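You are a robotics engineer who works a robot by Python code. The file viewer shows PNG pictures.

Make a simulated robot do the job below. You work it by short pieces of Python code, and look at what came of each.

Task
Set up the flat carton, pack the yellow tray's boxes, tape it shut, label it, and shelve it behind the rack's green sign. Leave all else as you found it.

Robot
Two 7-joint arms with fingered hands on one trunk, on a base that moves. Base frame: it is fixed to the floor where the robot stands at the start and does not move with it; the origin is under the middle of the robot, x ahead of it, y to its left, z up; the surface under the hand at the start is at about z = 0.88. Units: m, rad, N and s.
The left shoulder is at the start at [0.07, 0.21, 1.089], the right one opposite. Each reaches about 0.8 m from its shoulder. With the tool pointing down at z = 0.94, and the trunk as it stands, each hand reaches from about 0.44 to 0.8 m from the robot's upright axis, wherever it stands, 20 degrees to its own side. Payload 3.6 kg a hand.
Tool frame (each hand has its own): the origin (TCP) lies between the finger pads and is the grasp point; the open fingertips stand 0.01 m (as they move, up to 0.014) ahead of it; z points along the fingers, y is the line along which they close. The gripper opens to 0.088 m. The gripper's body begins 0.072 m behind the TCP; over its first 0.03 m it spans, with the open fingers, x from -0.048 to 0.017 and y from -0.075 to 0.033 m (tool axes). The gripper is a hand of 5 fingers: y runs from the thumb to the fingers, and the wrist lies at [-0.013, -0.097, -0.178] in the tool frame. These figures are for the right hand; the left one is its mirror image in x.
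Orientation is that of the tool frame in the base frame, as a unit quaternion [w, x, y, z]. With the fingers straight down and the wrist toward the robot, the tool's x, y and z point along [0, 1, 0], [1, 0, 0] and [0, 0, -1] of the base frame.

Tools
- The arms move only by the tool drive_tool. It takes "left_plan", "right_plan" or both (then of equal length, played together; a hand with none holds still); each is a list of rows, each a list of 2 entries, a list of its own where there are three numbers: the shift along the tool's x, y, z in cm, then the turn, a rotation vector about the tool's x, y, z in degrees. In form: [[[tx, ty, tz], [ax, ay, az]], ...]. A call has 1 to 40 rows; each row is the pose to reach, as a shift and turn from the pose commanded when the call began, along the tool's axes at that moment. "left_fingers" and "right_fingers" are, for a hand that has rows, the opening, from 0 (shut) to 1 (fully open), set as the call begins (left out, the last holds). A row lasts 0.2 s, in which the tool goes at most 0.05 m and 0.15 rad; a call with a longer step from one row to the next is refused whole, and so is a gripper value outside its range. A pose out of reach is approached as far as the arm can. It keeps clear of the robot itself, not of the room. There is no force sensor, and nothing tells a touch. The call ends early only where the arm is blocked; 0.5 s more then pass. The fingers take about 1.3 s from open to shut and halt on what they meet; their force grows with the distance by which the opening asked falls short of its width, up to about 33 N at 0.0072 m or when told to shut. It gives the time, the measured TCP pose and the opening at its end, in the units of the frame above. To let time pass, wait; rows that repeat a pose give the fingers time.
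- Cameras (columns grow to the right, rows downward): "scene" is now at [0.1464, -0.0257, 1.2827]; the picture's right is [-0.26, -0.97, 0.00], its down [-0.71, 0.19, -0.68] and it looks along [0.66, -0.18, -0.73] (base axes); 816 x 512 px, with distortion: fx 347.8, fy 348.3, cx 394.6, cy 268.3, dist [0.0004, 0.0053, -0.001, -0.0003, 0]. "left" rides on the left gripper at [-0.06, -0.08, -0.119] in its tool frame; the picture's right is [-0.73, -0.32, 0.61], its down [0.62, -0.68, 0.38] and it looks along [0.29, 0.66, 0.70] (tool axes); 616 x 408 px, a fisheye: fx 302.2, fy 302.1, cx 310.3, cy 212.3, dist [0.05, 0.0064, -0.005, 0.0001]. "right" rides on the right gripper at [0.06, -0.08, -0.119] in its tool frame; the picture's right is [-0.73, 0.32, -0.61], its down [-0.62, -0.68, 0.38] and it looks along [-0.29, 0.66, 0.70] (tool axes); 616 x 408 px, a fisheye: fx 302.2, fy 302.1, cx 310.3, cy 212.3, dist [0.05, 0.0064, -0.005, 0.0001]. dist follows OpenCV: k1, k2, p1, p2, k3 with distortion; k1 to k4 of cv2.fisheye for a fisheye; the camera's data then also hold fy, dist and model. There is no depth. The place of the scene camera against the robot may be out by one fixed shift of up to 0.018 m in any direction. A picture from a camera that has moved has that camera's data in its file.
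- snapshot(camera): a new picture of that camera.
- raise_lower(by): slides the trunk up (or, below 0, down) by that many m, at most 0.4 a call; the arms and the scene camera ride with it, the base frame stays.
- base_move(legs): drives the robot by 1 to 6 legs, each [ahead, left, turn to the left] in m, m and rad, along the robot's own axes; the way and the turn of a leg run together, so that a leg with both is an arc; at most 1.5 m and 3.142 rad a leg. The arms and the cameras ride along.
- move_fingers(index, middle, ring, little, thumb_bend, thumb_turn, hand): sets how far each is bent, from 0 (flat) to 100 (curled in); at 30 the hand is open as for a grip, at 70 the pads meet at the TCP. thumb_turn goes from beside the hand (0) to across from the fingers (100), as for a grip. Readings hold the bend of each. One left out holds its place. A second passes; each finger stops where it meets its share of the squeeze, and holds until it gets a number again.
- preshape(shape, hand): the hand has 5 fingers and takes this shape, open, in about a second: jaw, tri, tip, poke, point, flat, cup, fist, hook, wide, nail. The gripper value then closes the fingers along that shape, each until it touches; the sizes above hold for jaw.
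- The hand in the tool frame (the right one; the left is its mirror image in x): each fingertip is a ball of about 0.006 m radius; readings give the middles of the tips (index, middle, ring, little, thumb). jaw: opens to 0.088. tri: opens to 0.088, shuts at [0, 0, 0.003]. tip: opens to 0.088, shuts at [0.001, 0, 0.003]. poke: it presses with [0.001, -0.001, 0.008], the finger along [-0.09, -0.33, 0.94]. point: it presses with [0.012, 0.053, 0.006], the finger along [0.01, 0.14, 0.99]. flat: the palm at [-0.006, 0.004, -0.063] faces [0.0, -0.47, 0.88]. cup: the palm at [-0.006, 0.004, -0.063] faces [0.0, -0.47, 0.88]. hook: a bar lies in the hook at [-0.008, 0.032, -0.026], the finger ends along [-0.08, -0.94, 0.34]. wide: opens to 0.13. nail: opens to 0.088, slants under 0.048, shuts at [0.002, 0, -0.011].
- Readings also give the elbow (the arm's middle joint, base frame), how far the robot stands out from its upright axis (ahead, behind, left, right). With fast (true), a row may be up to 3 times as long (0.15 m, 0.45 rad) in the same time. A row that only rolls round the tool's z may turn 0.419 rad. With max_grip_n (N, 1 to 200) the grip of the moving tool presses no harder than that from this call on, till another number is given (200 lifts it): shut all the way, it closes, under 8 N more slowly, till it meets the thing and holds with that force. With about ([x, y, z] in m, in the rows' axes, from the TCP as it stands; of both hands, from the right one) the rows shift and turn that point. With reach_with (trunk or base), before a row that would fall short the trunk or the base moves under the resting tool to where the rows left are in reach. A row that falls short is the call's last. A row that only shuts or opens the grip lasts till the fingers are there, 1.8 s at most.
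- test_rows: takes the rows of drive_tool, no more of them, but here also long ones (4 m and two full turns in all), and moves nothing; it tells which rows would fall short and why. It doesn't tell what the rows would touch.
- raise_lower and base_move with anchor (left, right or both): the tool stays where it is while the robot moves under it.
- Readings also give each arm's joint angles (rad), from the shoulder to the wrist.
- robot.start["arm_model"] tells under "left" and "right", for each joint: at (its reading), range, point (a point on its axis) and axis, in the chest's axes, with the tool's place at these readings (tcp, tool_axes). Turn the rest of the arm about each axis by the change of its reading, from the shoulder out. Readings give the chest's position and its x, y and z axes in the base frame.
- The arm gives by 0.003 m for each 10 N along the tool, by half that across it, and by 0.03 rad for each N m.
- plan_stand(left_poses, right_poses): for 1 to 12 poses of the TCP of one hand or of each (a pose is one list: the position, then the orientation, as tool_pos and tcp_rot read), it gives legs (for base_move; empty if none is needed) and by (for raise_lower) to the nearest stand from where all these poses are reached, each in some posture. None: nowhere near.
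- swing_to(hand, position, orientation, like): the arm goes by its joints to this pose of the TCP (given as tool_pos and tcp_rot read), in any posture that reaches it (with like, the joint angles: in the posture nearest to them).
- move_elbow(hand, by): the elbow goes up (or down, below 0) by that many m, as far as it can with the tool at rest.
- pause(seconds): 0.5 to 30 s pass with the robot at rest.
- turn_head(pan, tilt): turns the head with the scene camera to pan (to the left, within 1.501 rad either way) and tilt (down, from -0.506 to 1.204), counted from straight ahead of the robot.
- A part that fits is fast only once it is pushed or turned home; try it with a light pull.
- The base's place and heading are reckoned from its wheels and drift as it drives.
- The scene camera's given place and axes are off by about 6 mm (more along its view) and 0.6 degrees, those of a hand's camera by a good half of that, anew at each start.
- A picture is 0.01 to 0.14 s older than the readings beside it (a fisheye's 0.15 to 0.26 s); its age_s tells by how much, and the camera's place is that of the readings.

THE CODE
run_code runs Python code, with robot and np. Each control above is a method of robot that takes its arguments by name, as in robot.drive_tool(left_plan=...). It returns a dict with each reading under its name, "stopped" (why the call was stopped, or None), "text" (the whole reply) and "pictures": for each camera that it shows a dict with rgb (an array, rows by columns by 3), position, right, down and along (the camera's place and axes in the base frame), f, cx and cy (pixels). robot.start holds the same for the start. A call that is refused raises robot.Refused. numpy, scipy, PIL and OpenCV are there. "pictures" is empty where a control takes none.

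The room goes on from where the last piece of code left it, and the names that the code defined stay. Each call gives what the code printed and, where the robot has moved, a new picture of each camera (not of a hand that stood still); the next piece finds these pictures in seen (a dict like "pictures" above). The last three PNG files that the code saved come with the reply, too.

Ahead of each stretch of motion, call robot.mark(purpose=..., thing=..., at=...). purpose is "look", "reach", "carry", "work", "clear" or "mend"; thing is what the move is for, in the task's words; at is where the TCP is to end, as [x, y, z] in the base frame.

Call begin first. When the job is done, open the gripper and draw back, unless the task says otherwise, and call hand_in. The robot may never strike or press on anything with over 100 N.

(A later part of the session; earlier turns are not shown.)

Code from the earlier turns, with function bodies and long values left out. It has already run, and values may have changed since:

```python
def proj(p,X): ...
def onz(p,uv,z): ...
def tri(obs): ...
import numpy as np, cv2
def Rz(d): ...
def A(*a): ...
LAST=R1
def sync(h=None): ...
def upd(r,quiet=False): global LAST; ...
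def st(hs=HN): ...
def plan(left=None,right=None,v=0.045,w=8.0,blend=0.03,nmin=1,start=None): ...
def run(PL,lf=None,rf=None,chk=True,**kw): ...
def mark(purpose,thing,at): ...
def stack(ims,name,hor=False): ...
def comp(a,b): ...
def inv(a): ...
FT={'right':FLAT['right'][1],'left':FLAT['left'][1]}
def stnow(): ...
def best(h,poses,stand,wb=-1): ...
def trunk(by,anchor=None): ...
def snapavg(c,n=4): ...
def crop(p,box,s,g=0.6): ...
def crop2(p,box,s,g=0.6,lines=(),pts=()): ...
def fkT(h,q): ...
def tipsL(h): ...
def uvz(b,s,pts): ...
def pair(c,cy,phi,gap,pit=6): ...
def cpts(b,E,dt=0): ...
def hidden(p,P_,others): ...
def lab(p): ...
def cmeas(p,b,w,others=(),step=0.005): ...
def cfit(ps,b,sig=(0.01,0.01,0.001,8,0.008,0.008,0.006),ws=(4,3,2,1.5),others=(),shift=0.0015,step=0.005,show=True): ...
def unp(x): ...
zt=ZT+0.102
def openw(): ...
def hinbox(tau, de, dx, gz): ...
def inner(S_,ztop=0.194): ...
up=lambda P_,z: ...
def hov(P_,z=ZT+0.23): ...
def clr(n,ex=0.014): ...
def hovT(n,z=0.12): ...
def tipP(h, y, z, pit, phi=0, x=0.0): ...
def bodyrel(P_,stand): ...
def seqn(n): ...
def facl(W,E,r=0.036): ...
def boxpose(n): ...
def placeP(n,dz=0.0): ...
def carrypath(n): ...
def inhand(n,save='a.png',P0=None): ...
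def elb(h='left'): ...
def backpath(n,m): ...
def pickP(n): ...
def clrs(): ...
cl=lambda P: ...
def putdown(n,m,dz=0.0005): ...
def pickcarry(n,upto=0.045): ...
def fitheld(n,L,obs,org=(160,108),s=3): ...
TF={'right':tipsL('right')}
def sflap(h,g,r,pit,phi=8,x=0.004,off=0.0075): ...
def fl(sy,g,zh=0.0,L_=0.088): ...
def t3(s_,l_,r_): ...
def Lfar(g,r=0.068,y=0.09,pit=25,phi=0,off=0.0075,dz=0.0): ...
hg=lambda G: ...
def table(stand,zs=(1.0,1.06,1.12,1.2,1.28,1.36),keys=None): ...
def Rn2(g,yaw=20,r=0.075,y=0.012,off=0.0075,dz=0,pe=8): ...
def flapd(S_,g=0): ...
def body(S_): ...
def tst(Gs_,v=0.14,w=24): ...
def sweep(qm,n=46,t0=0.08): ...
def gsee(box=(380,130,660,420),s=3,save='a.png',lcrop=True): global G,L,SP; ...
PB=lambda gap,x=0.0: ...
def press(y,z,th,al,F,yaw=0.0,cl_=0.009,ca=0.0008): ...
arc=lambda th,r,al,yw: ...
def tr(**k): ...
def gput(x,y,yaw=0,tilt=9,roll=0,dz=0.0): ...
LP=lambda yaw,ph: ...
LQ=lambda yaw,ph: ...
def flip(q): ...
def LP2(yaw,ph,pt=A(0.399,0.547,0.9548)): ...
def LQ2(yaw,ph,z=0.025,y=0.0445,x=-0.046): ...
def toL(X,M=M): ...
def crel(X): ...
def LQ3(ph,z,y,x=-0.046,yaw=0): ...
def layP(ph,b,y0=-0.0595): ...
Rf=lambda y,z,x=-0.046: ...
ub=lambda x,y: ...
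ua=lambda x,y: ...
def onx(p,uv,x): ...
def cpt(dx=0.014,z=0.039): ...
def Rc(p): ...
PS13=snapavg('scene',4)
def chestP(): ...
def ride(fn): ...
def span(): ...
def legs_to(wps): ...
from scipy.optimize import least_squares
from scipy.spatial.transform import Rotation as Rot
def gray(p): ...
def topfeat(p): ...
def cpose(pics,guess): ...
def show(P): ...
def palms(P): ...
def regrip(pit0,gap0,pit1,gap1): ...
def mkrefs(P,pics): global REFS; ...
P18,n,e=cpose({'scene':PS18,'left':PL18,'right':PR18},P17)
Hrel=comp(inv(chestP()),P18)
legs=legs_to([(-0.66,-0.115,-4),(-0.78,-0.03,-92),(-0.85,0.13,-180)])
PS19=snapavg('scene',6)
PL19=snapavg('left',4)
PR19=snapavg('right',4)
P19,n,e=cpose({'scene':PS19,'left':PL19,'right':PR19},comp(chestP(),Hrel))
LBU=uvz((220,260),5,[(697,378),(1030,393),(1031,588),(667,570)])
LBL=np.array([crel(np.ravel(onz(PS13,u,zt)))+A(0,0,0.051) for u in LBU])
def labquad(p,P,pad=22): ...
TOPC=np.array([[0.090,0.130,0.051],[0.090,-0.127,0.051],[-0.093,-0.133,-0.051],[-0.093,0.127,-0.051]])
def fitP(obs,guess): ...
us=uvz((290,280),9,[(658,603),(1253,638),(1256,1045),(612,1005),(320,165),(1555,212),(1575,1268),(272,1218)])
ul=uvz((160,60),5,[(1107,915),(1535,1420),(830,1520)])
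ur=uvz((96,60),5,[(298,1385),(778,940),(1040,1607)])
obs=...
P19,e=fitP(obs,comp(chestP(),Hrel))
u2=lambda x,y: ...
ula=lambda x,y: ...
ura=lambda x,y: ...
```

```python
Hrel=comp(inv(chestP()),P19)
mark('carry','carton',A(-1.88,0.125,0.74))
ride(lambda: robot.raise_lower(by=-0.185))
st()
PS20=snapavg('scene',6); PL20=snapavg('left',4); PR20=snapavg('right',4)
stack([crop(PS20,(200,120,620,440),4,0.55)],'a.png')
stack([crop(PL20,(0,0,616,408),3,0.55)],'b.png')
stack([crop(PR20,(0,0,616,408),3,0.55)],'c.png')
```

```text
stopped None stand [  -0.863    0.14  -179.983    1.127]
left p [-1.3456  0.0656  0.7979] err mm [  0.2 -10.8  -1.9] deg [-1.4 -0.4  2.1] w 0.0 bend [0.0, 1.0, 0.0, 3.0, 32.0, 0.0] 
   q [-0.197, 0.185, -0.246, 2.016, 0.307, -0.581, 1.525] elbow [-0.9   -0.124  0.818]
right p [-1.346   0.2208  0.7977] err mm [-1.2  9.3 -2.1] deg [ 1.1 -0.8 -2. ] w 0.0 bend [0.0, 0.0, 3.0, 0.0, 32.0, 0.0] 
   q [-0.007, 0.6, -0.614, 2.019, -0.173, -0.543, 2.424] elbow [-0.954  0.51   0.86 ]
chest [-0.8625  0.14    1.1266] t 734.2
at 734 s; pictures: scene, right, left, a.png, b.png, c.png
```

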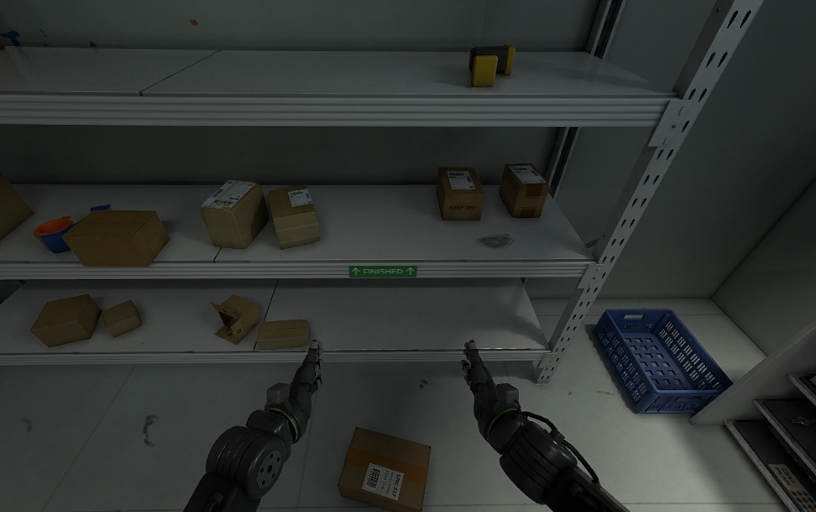

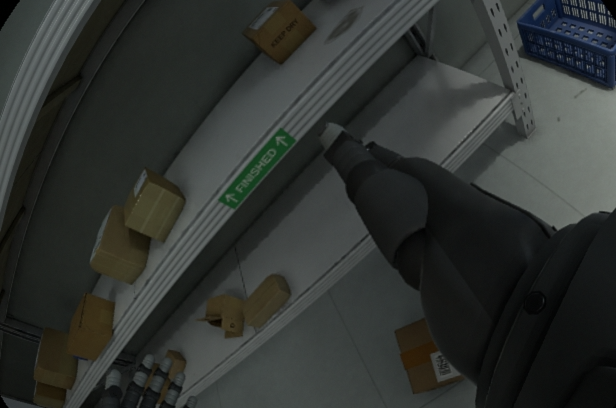

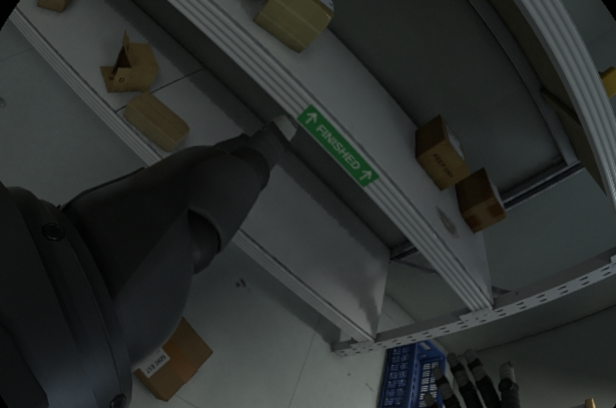

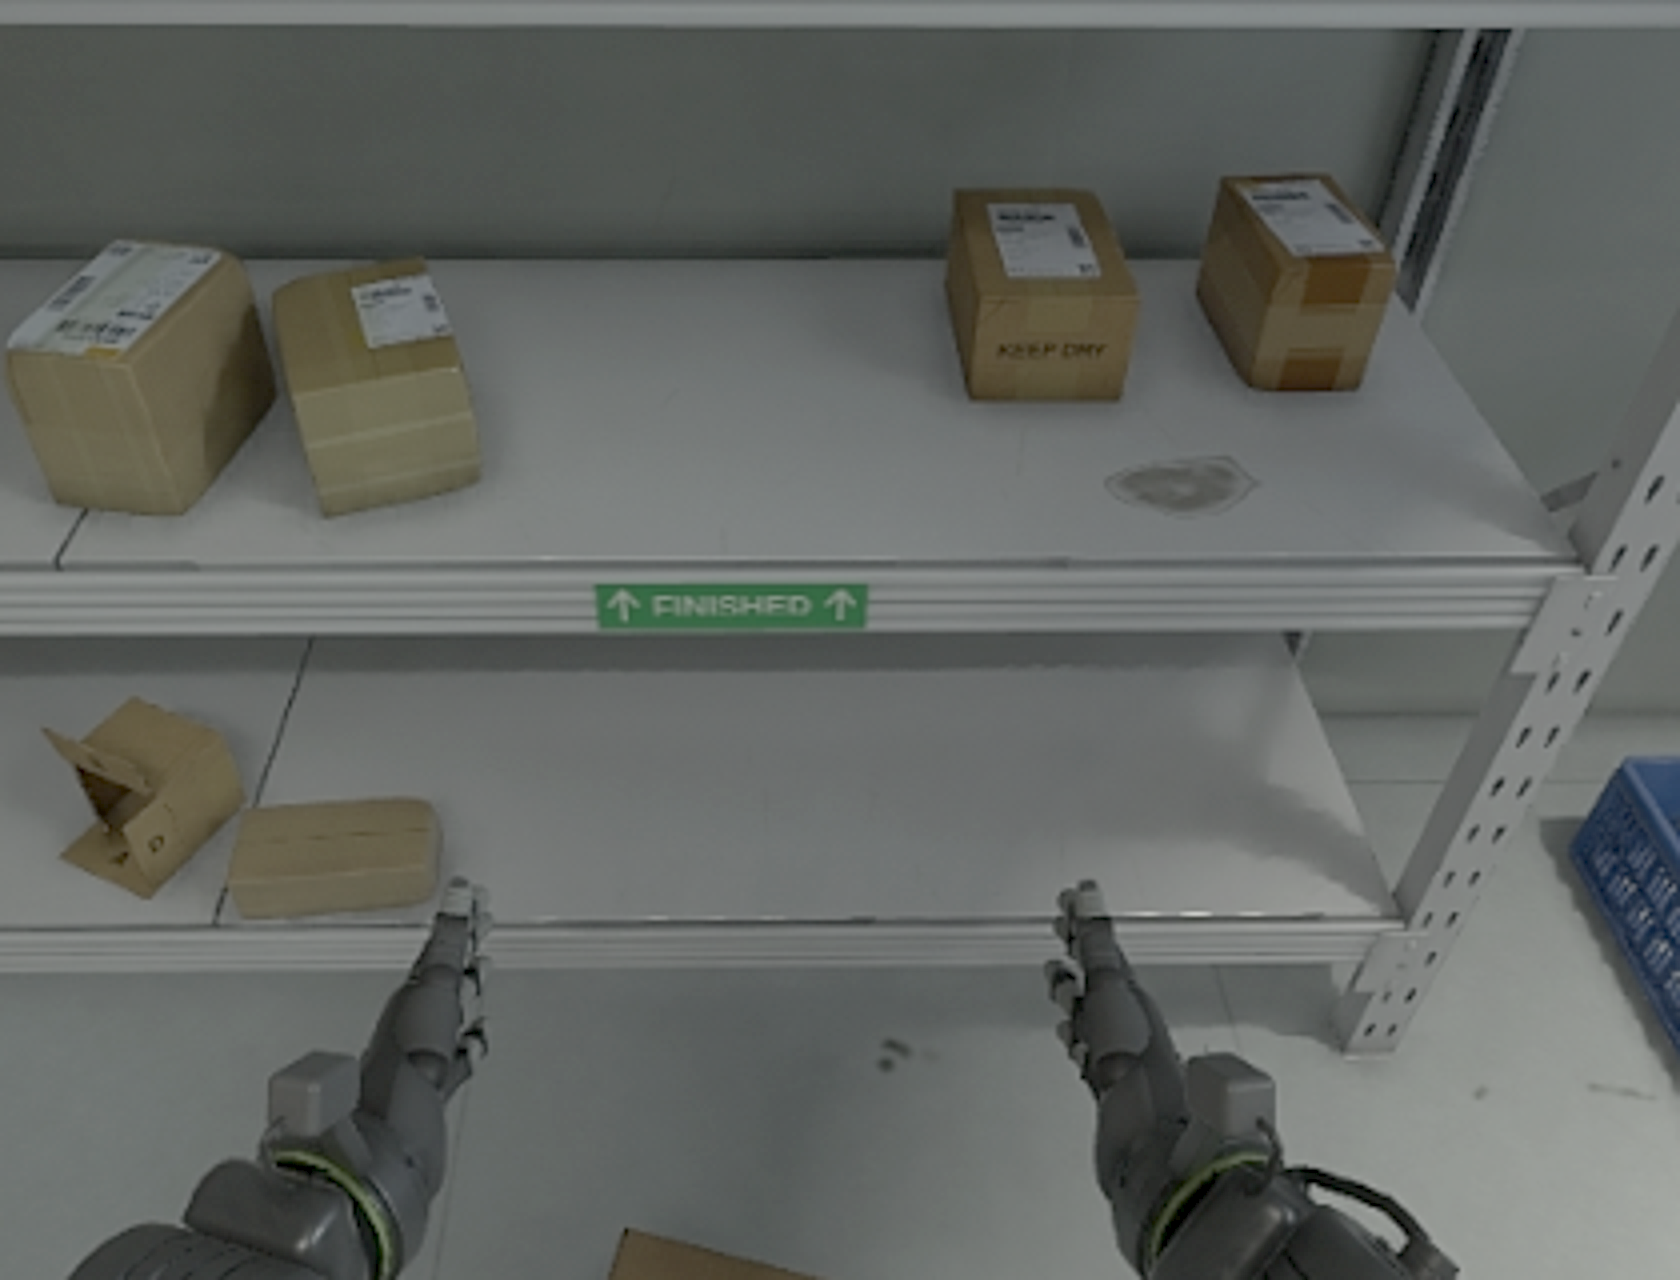

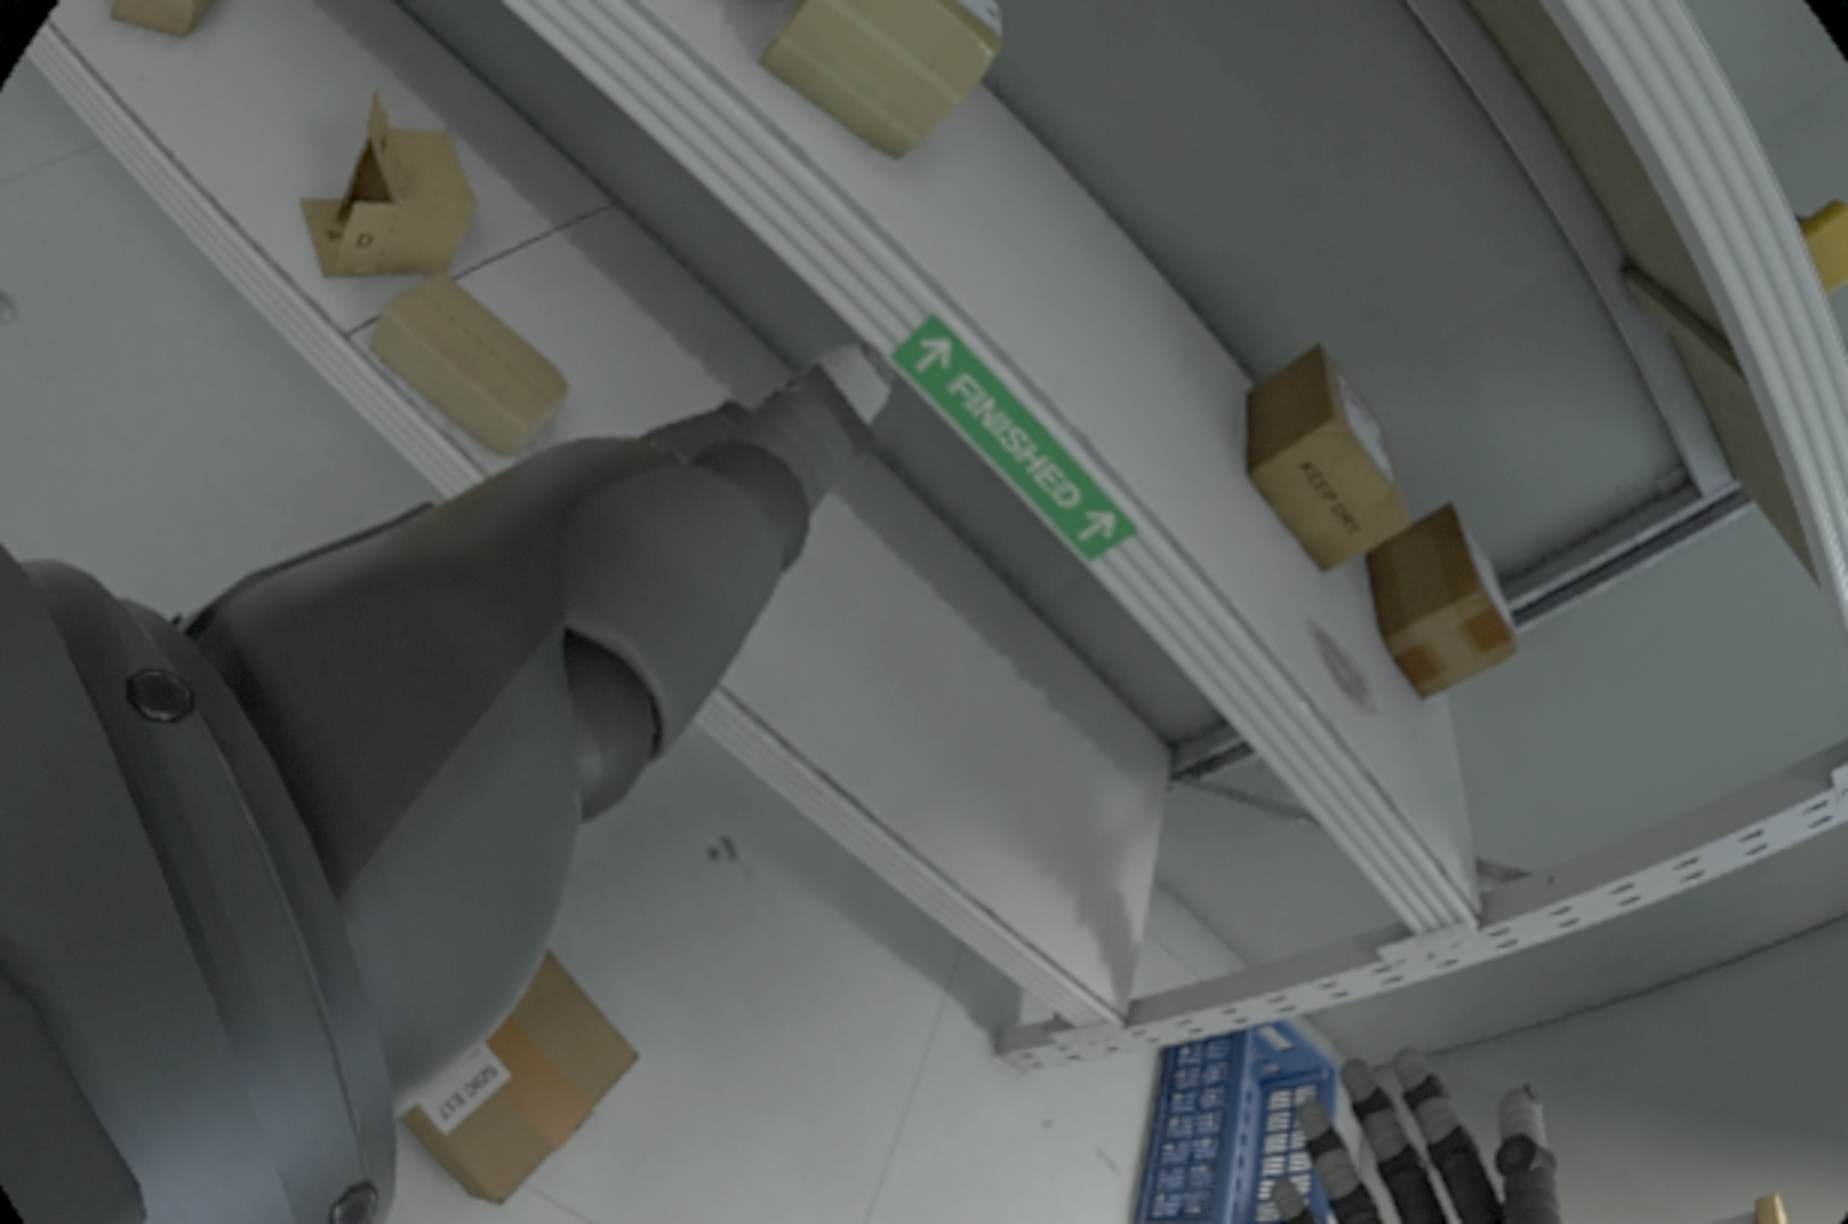

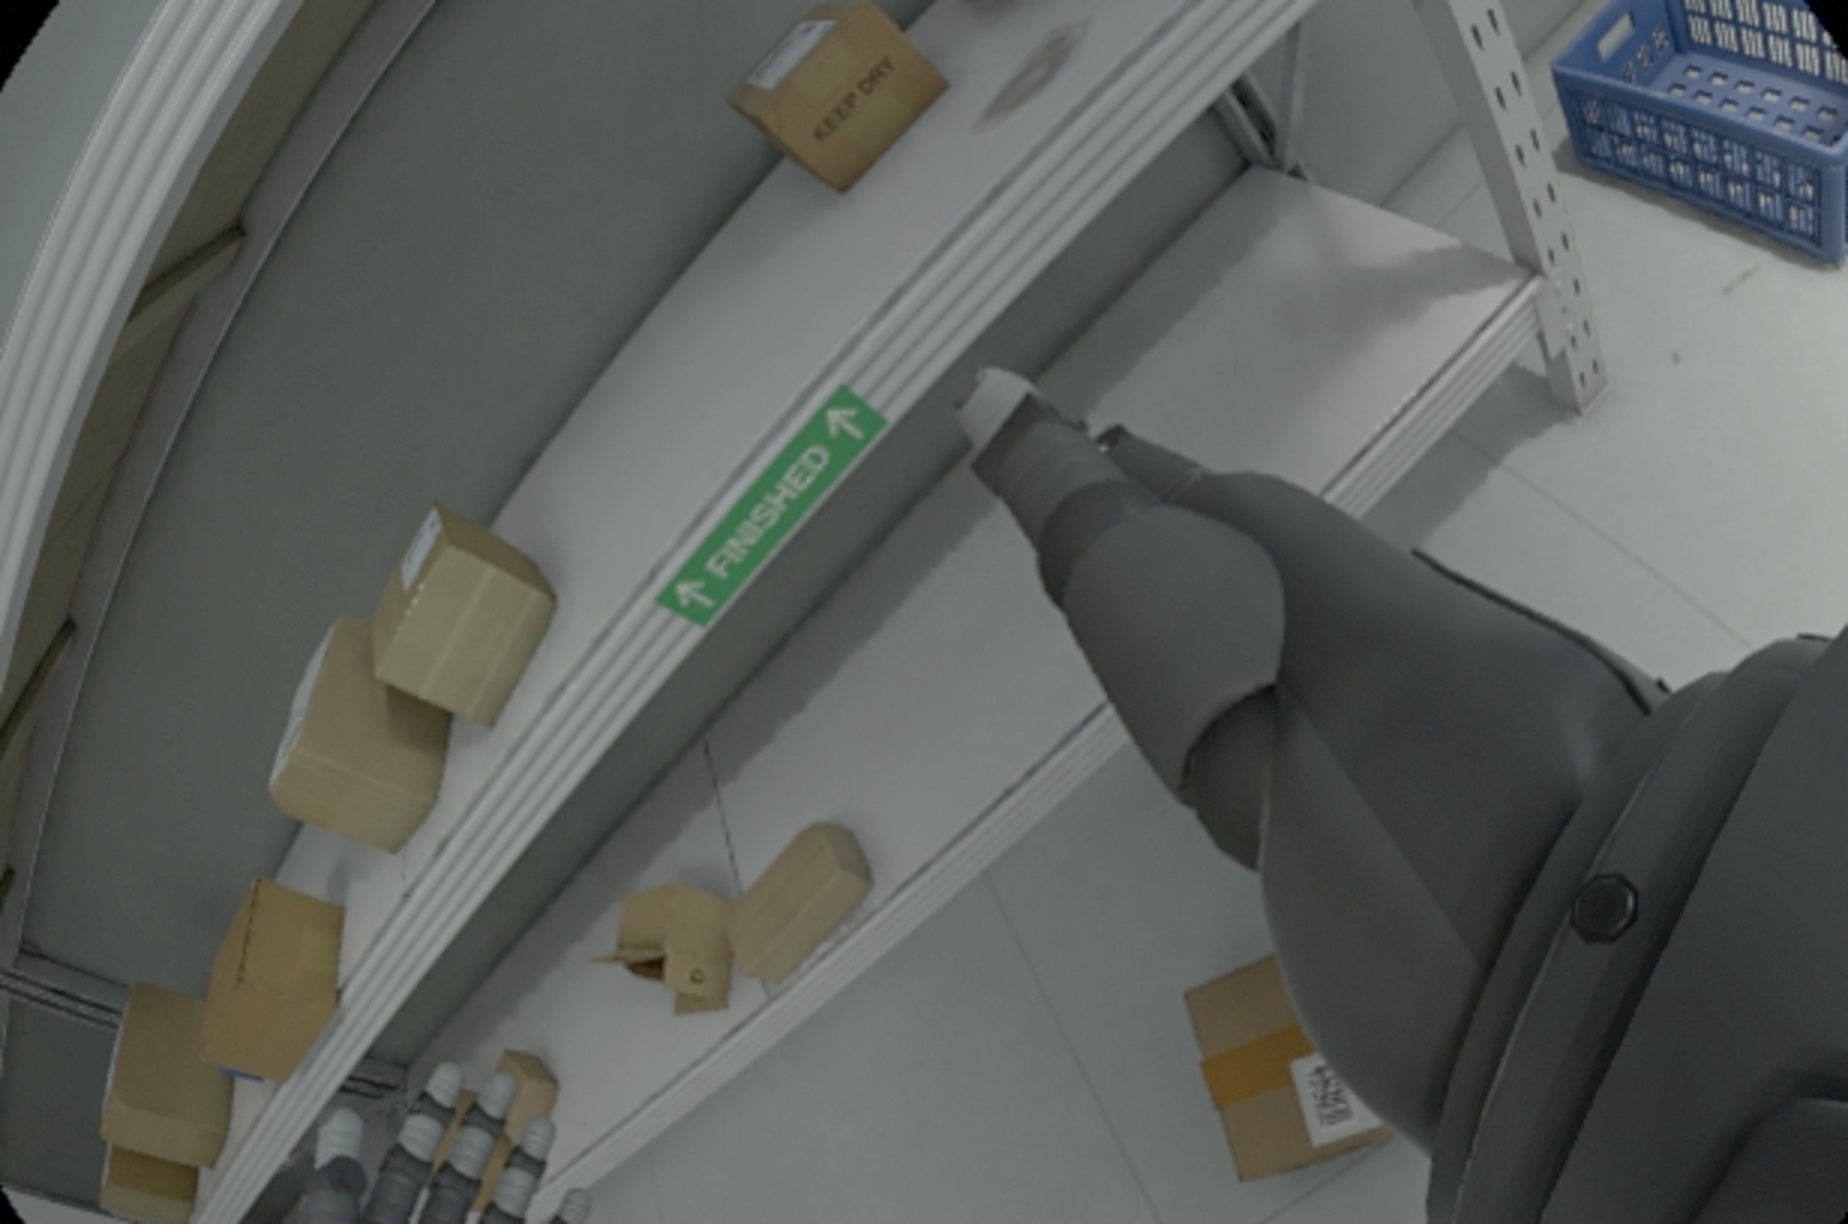

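```python
print(LAST['text'][:2500])
QL={'pre':[-0.164, 0.443, -0.267, 1.983, 0.679, -0.464, 1.442],13:[-0.169,0.300,-0.269,1.993,0.529,-0.529,1.452],14:[-0.175,0.295,-0.265,1.998,0.504,-0.538,1.473],15:[-0.178,0.290,-0.264,2.004,0.492,-0.543,1.471],16:[-0.180,0.284,-0.260,2.004,0.485,-0.545,1.475],17:[-0.201,0.187,-0.246,2.018,0.312,-0.572,1.527],18:[-0.199,0.188,-0.248,2.018,0.316,-0.574,1.527],19:[-0.199,0.187,-0.246,2.018,0.309,-0.578,1.525],20:[-0.197,0.185,-0.246,2.016,0.307,-0.581,1.525]}
QR={'pre':[0.026, 0.799, -0.637, 1.979, -0.017, -0.305, 2.461],13:[0.03,0.688,-0.648,1.997,-0.068,-0.412,2.419],14:[0.03,0.693,-0.653,2.002,-0.079,-0.422,2.44],15:[0.019,0.682,-0.644,2.007,-0.094,-0.438,2.438],16:[0.017,0.677,-0.642,2.007,-0.099,-0.445,2.436],17:[-0.014,0.597,-0.611,2.019,-0.182,-0.539,2.428],18:[-0.014,0.595,-0.611,2.019,-0.182,-0.536,2.428],19:[-0.01,0.6,-0.614,2.021,-0.178,-0.541,2.426],20:[-0.007,0.6,-0.614,2.019,-0.173,-0.543,2.424]}
Ci=inv(chestP())
for k in QL:
    a=comp(Ci,fkT('left',np.array(QL[k]))); b=comp(Ci,fkT('right',np.array(QR[k])))
    w=lambda P,s:P[0]+P[1]@A(-0.013*s,-0.097,-0.178)
    print(k,'tcp span %.1f  tip span %.1f  wrist span %.1f  tip z %.1f'%(1000*(a[0][1]-b[0][1]),1000*((a[0]+a[1]@FT['left'])[1]-(b[0]+b[1]@FT['right'])[1]),1000*(w(a,-1)[1]-w(b,1)[1]),500*((a[0]+a[1]@FT['left'])[2]+(b[0]+b[1]@FT['right'])[2])))
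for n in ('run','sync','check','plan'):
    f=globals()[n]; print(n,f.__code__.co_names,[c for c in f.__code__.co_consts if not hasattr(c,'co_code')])
```

```text
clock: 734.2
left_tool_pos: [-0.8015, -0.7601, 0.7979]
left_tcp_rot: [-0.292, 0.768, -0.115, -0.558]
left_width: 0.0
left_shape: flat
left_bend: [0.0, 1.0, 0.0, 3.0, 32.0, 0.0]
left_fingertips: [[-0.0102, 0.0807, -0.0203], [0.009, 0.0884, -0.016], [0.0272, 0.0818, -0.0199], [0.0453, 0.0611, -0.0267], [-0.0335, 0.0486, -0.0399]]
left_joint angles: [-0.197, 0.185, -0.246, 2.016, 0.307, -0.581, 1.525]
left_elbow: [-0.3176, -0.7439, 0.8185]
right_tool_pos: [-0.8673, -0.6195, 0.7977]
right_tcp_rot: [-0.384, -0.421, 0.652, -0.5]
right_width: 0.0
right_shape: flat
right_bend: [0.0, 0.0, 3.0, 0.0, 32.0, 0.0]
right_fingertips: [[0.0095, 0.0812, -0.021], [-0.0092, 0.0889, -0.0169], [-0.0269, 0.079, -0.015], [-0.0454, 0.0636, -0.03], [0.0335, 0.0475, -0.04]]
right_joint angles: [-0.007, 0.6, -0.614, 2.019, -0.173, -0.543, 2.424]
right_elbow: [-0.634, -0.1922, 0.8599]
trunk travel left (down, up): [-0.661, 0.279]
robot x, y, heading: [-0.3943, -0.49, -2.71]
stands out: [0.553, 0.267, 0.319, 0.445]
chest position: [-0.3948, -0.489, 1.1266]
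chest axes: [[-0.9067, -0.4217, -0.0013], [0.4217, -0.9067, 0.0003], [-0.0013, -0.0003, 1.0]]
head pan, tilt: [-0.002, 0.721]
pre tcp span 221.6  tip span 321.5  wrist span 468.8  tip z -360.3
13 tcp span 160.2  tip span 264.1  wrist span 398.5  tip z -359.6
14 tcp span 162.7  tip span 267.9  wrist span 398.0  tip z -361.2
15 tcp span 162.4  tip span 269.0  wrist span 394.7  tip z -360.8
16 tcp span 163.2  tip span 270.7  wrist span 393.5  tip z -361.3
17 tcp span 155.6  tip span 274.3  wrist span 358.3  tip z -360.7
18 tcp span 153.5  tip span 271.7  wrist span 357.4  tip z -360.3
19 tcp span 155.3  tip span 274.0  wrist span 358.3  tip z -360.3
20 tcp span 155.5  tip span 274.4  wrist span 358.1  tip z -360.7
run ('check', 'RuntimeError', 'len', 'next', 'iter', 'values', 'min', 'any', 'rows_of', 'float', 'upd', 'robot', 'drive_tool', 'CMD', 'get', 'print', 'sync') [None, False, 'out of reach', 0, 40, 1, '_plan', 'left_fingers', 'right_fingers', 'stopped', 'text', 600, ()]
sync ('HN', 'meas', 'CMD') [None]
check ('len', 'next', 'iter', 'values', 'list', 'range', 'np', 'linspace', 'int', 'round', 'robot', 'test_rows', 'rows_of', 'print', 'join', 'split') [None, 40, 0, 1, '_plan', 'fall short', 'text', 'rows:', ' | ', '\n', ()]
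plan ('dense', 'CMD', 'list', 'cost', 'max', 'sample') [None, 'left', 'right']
at 734 s; pictures: none, as the robot has not moved
```

```python
mark('mend','carton',A(-1.36,0.1,0.1))
upd(robot.turn_head(pan=0.0,tilt=1.0))
st()
PS21=snapavg('scene',10)
stack([crop(PS21,(300,290,480,430),10,0.55)],'a.png')
```

```text
left p [-1.3456  0.0655  0.7974] err mm [  0.2 -10.9  -2.4] deg [-1.4 -0.4  2.1] w 0.0 bend [0.0, 1.0, 0.0, 3.0, 32.0, 0.0] 
   q [-0.197, 0.185, -0.246, 2.014, 0.307, -0.579, 1.525] elbow [-0.9   -0.124  0.818]
right p [-1.346   0.2208  0.7973] err mm [-1.2  9.3 -2.5] deg [ 1.1 -0.8 -2. ] w 0.0 bend [0.0, 0.0, 2.0, 0.0, 32.0, 0.0] 
   q [-0.007, 0.6, -0.614, 2.018, -0.173, -0.541, 2.424] elbow [-0.954  0.51   0.86 ]
chest [-0.8626  0.1401  1.1266] t 735.4
at 735 s; pictures: scene, a.png
```

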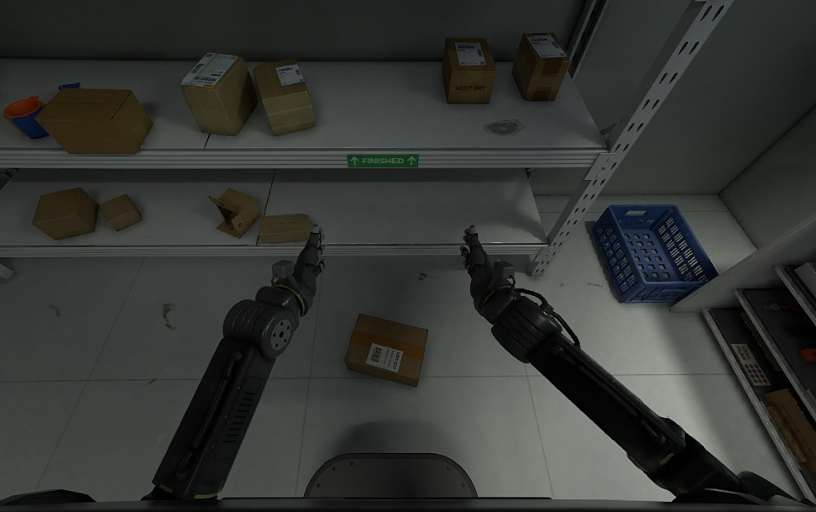

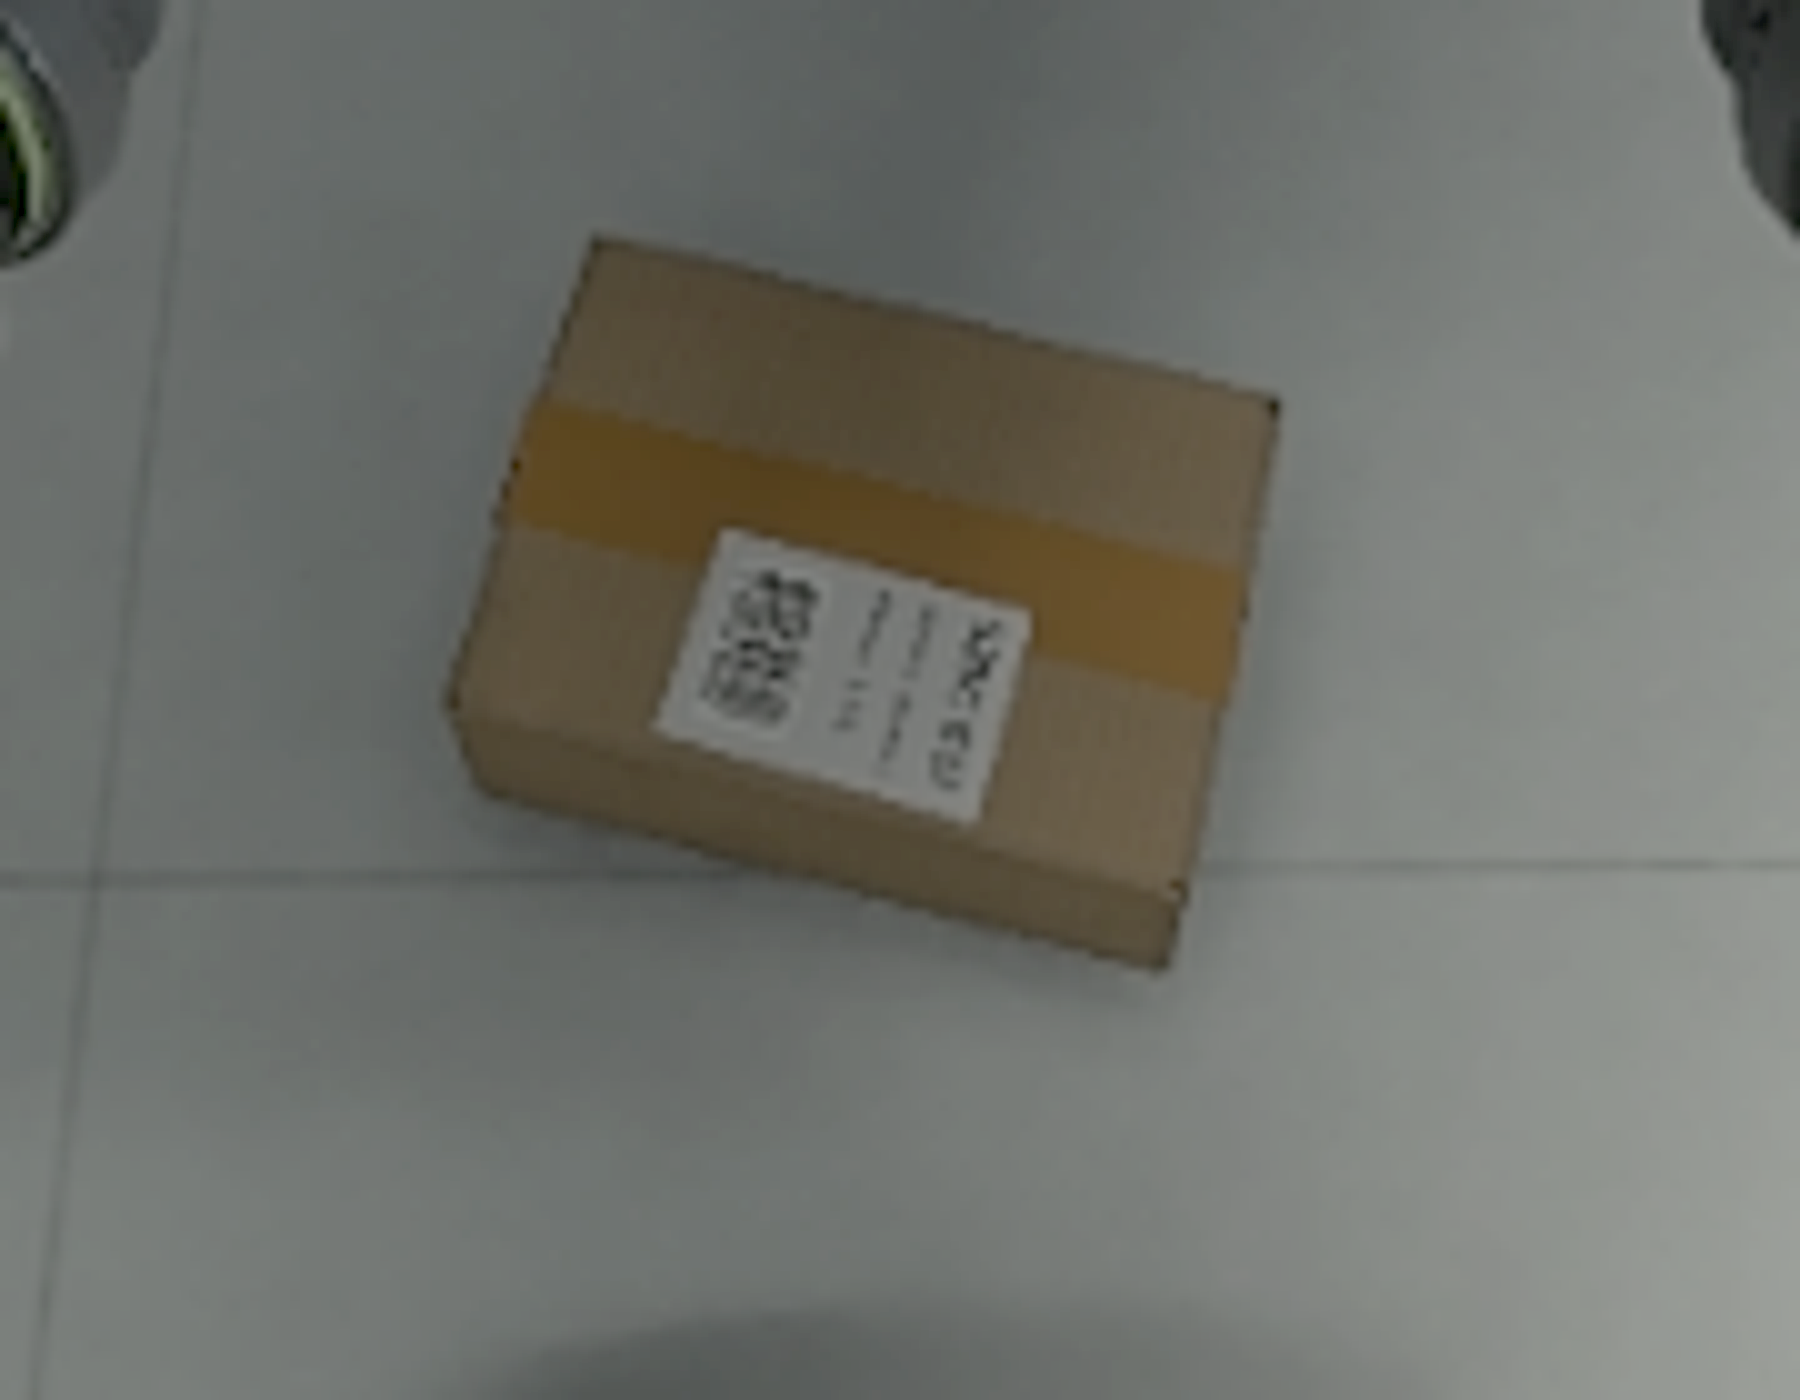

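```python
us=uvz((300,290),10,[(725,530),(1032,608),(975,825),(657,730),(597,236),(1280,395),(1165,970),(485,795)])
def fitfloor(obs,g):
    def res(v):
        return np.concatenate([np.ravel(proj(q,Rz(v[2])@X+A(v[0],v[1],0.051)))[:2]-np.array(u) for q,X,u in obs])
    s=least_squares(res,g,loss='soft_l1'); return s.x,np.round(np.abs(s.fun).max(),2)
v,e=fitfloor([(PS21,X,u) for X,u in zip(list(LBL)+list(TOPC),us)],[-1.36,0.12,165]); print(v,e)
FX,FY,FYAW=v
u4=lambda x,y:(200+x/4,120+y/4); u3=lambda x,y:(x/3,y/3)
for nm,a,b,c in [('sign TL',(596,585),(933,313),(657,600)),('sign TR',(868,586),(1138,530),(843,383)),('sign BL',(598,629),(891,355),(703,628)),('sign BR',(866,628),(1095,560),(887,422)),
   ('Lparcel FR',(480,482),(900,158),(557,607)),('Lparcel FL',(325,518),(760,60),(490,727)),('Rparcel FL',(968,400),(1247,472),(843,192)),('Rparcel FR',(1122,400),(1325,570),(948,85))]:
    print(nm,tri([(PS20,u4(*a)),(PL20,u3(*b)),(PR20,u3(*c))]))
def clampP(cx,cy_,cz,yaw,phi,gap=0.0,pit=5,dx=0.0,dz=0.0):
    return pair(A(cx,cy_,cz)+Rz(yaw)@A(dx,0,dz),yaw,phi,gap,pit)
for cz in (0.50,0.56,0.62,0.68):
    for phi in (35,50,65):
        Lf,Rf_=clampP(-1.36,0.13,0.05,180,phi)
        a=max(best('left',[Lf],(-0.86,0.13,180,cz),wb)[1][0] for wb in(-1,1))
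        out=[]
        for d_ in (0.52,0.6,0.68):
            Ls,Rs_=clampP(-1.92,0.13,0.745,180,phi)
            rs=[best('left',[Ls],(-1.92+d_,0.13,180,cz),wb) for wb in(-1,1)]; out.append([round(float(r[1][0]),2) for r in rs])
        print(cz,phi,'floor',round(float(a),2),'shelf',out)
```

```text
[ -1.437    0.129  165.8113] 0.9
sign TL (array([-1.7756,  0.0178,  0.6528]), [0.0045, 0.0044, 0.0021])
sign TR (array([-1.7768,  0.2158,  0.6536]), [0.005, 0.0045, 0.002])
sign BL (array([-1.772 ,  0.0175,  0.6122]), [0.0033, 0.0033, 0.0019])
sign BR (array([-1.7729,  0.2155,  0.6145]), [0.0052, 0.0049, 0.0037])
Lparcel FR (array([-1.8677, -0.0779,  0.6754]), [0.0042, 0.0044, 0.0035])
Lparcel FL (array([-1.8262, -0.1868,  0.6734]), [0.0041, 0.0047, 0.0012])
Rparcel FL (array([-1.9994,  0.3108,  0.6691]), [0.0051, 0.0056, 0.002])
Rparcel FR (array([-1.9999,  0.4384,  0.6692]), [0.0072, 0.0062, 0.0047])
0.5 35 floor 0.61 shelf [[0.08, 0.08], [-0.05, -0.03], [-1.13, -1.13]]
0.5 50 floor 0.6 shelf [[0.23, 0.23], [0.3, 0.3], [0.25, 0.27]]
0.5 65 floor 0.71 shelf [[0.36, 0.36], [0.45, 0.45], [0.54, 0.54]]
0.56 35 floor 0.8 shelf [[0.2, 0.2], [0.2, 0.23], [-0.16, -0.16]]
0.56 50 floor 0.82 shelf [[0.34, 0.34], [0.41, 0.41], [0.46, 0.46]]
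0.56 65 floor 0.97 shelf [[0.42, 0.42], [0.52, 0.52], [0.65, 0.65]]
0.62 35 floor 0.97 shelf [[0.31, 0.31], [0.34, 0.34], [0.24, 0.26]]
0.62 50 floor 0.91 shelf [[0.42, 0.42], [0.47, 0.47], [0.55, 0.55]]
0.62 65 floor 0.97 shelf [[0.32, 0.32], [0.52, 0.58], [0.74, 0.74]]
0.68 35 floor 0.94 shelf [[0.39, 0.39], [0.45, 0.45], [0.39, 0.39]]
0.68 50 floor 0.9 shelf [[0.4, 0.4], [0.56, 0.56], [0.63, 0.63]]
0.68 65 floor 0.54 shelf [[0.18, 0.18], [0.45, 0.45], [0.63, 0.77]]
at 735 s; pictures: none, as the robot has not moved
```

```python
PHI=50; PIT=6; DZ=0.007; DXc=0.0
YW=FYAW+1.3
DROP=1.1266-0.62
pre=clampP(FX,FY,0.051+0.13+DROP,YW,PHI,0.04,PIT,DXc,DZ)
mark('mend','carton',clampP(FX,FY,0.051,YW,PHI,0.0,PIT,DXc,DZ)[0][0])
PL=plan(left=[pre[0]],right=[pre[1]],v=0.035,w=7)
run(PL)
st()
print(tipsL('left')-TF['left']); print(tipsL('right')-TF['right'])
```

```text
left p [-1.4086 -0.0153  0.7494] err mm [  4.7 -12.1  -1.3] deg [-1.4 -0.3  2.2] w 0.0 bend [0.0, 1.0, 0.0, 3.0, 32.0, 0.0] 
   q [0.265, 0.602, -0.429, 1.501, 1.318, -0.75, 1.115] elbow [-1.028 -0.232  0.884]
right p [-1.3577  0.2495  0.7481] err mm [ 0.5 11.9 -2.6] deg [ 1.1 -0.7 -1.8] w 0.0 bend [0.0, 0.0, 2.0, 0.0, 32.0, 0.0] 
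   q [0.054, 0.627, -0.625, 1.922, 0.113, -0.661, 2.477] elbow [-0.967  0.516  0.869]
chest [-0.8636  0.1381  1.1258] t 737.7
[[-0.0004 -0.001  -0.0015]
 [ 0.      0.0004 -0.0006]
 [-0.0009  0.0004 -0.0002]
 [ 0.001  -0.0017  0.0024]
 [ 0.0004  0.0011 -0.0002]]
[[-0.0003 -0.0005 -0.0022]
 [ 0.0004  0.0002 -0.0004]
 [ 0.0015 -0.0016  0.0035]
 [-0.0001  0.001   0.0009]
 [ 0.0013  0.0006  0.0006]]
at 738 s; pictures: scene, right, left
```

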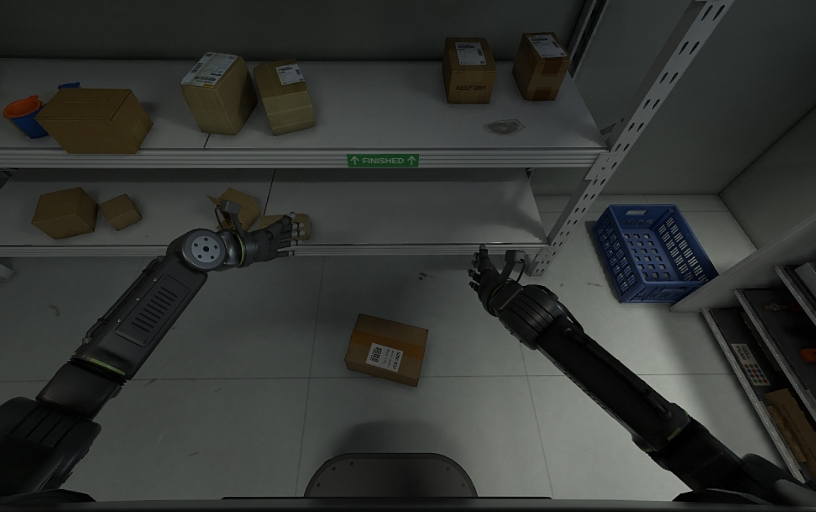

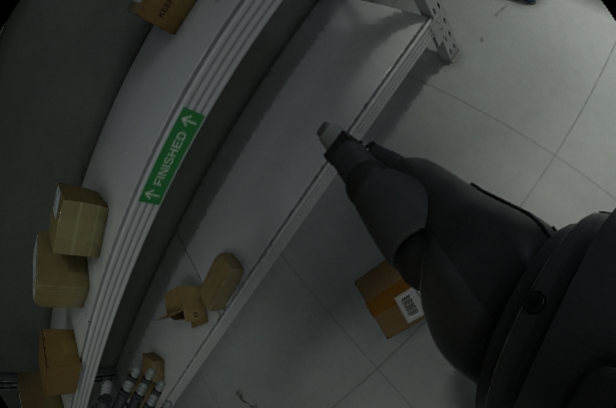

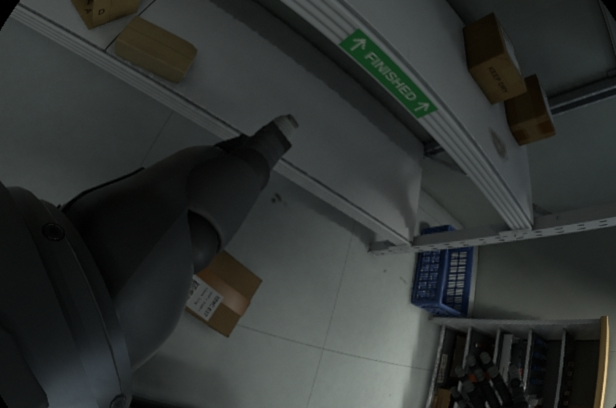

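```python
sync('left'); sync('right')
mark('mend','carton',clampP(FX,FY,0.051,YW,PHI,0.0,PIT,DXc,DZ)[0][0])
trunk(-0.4); trunk(0.65-stnow()[3])
st()
PS22=snapavg('scene',6); PL22=snapavg('left',4); PR22=snapavg('right',4)
def cw(P,top=0.051):
    c=lambda x,y,z:P[0]+P[1]@A(x,y,z)
    k=[(0.090,0.130),(0.090,-0.127),(-0.093,-0.133),(-0.093,0.127)]
    return [[c(x,y,0.051) for x,y in k+k[:1]]]+[[c(x,y,0.051),c(x,y,-0.051)] for x,y in k]
PF=(A(FX,FY,0.051),Rz(FYAW))
stack([crop2(PS22,(0,0,816,512),2,0.6,lines=cw(PF))],'a.png')
stack([crop2(PL22,(0,0,616,408),3,0.6,lines=cw(PF))],'b.png')
stack([crop2(PR22,(0,0,616,408),3,0.6,lines=cw(PF))],'c.png')
```

```text
left p [-1.4089 -0.0161  0.2757] err mm [0. 0. 0.] deg [0. 0. 0.] w 0.0 bend [0.0, 1.0, 0.0, 3.0, 32.0, 0.0] 
   q [0.265, 0.604, -0.429, 1.503, 1.316, -0.752, 1.119] elbow [-1.027 -0.232  0.406]
right p [-1.3584  0.249   0.2729] err mm [0. 0. 0.] deg [0. 0. 0.] w 0.0 bend [0.0, 0.0, 2.0, 0.0, 32.0, 0.0] 
   q [0.065, 0.637, -0.639, 1.923, 0.108, -0.663, 2.496] elbow [-0.971  0.519  0.395]
chest [-0.8629  0.1399  0.6501] t 744.5
at 744 s; pictures: scene, right, left, a.png, b.png, c.png
```

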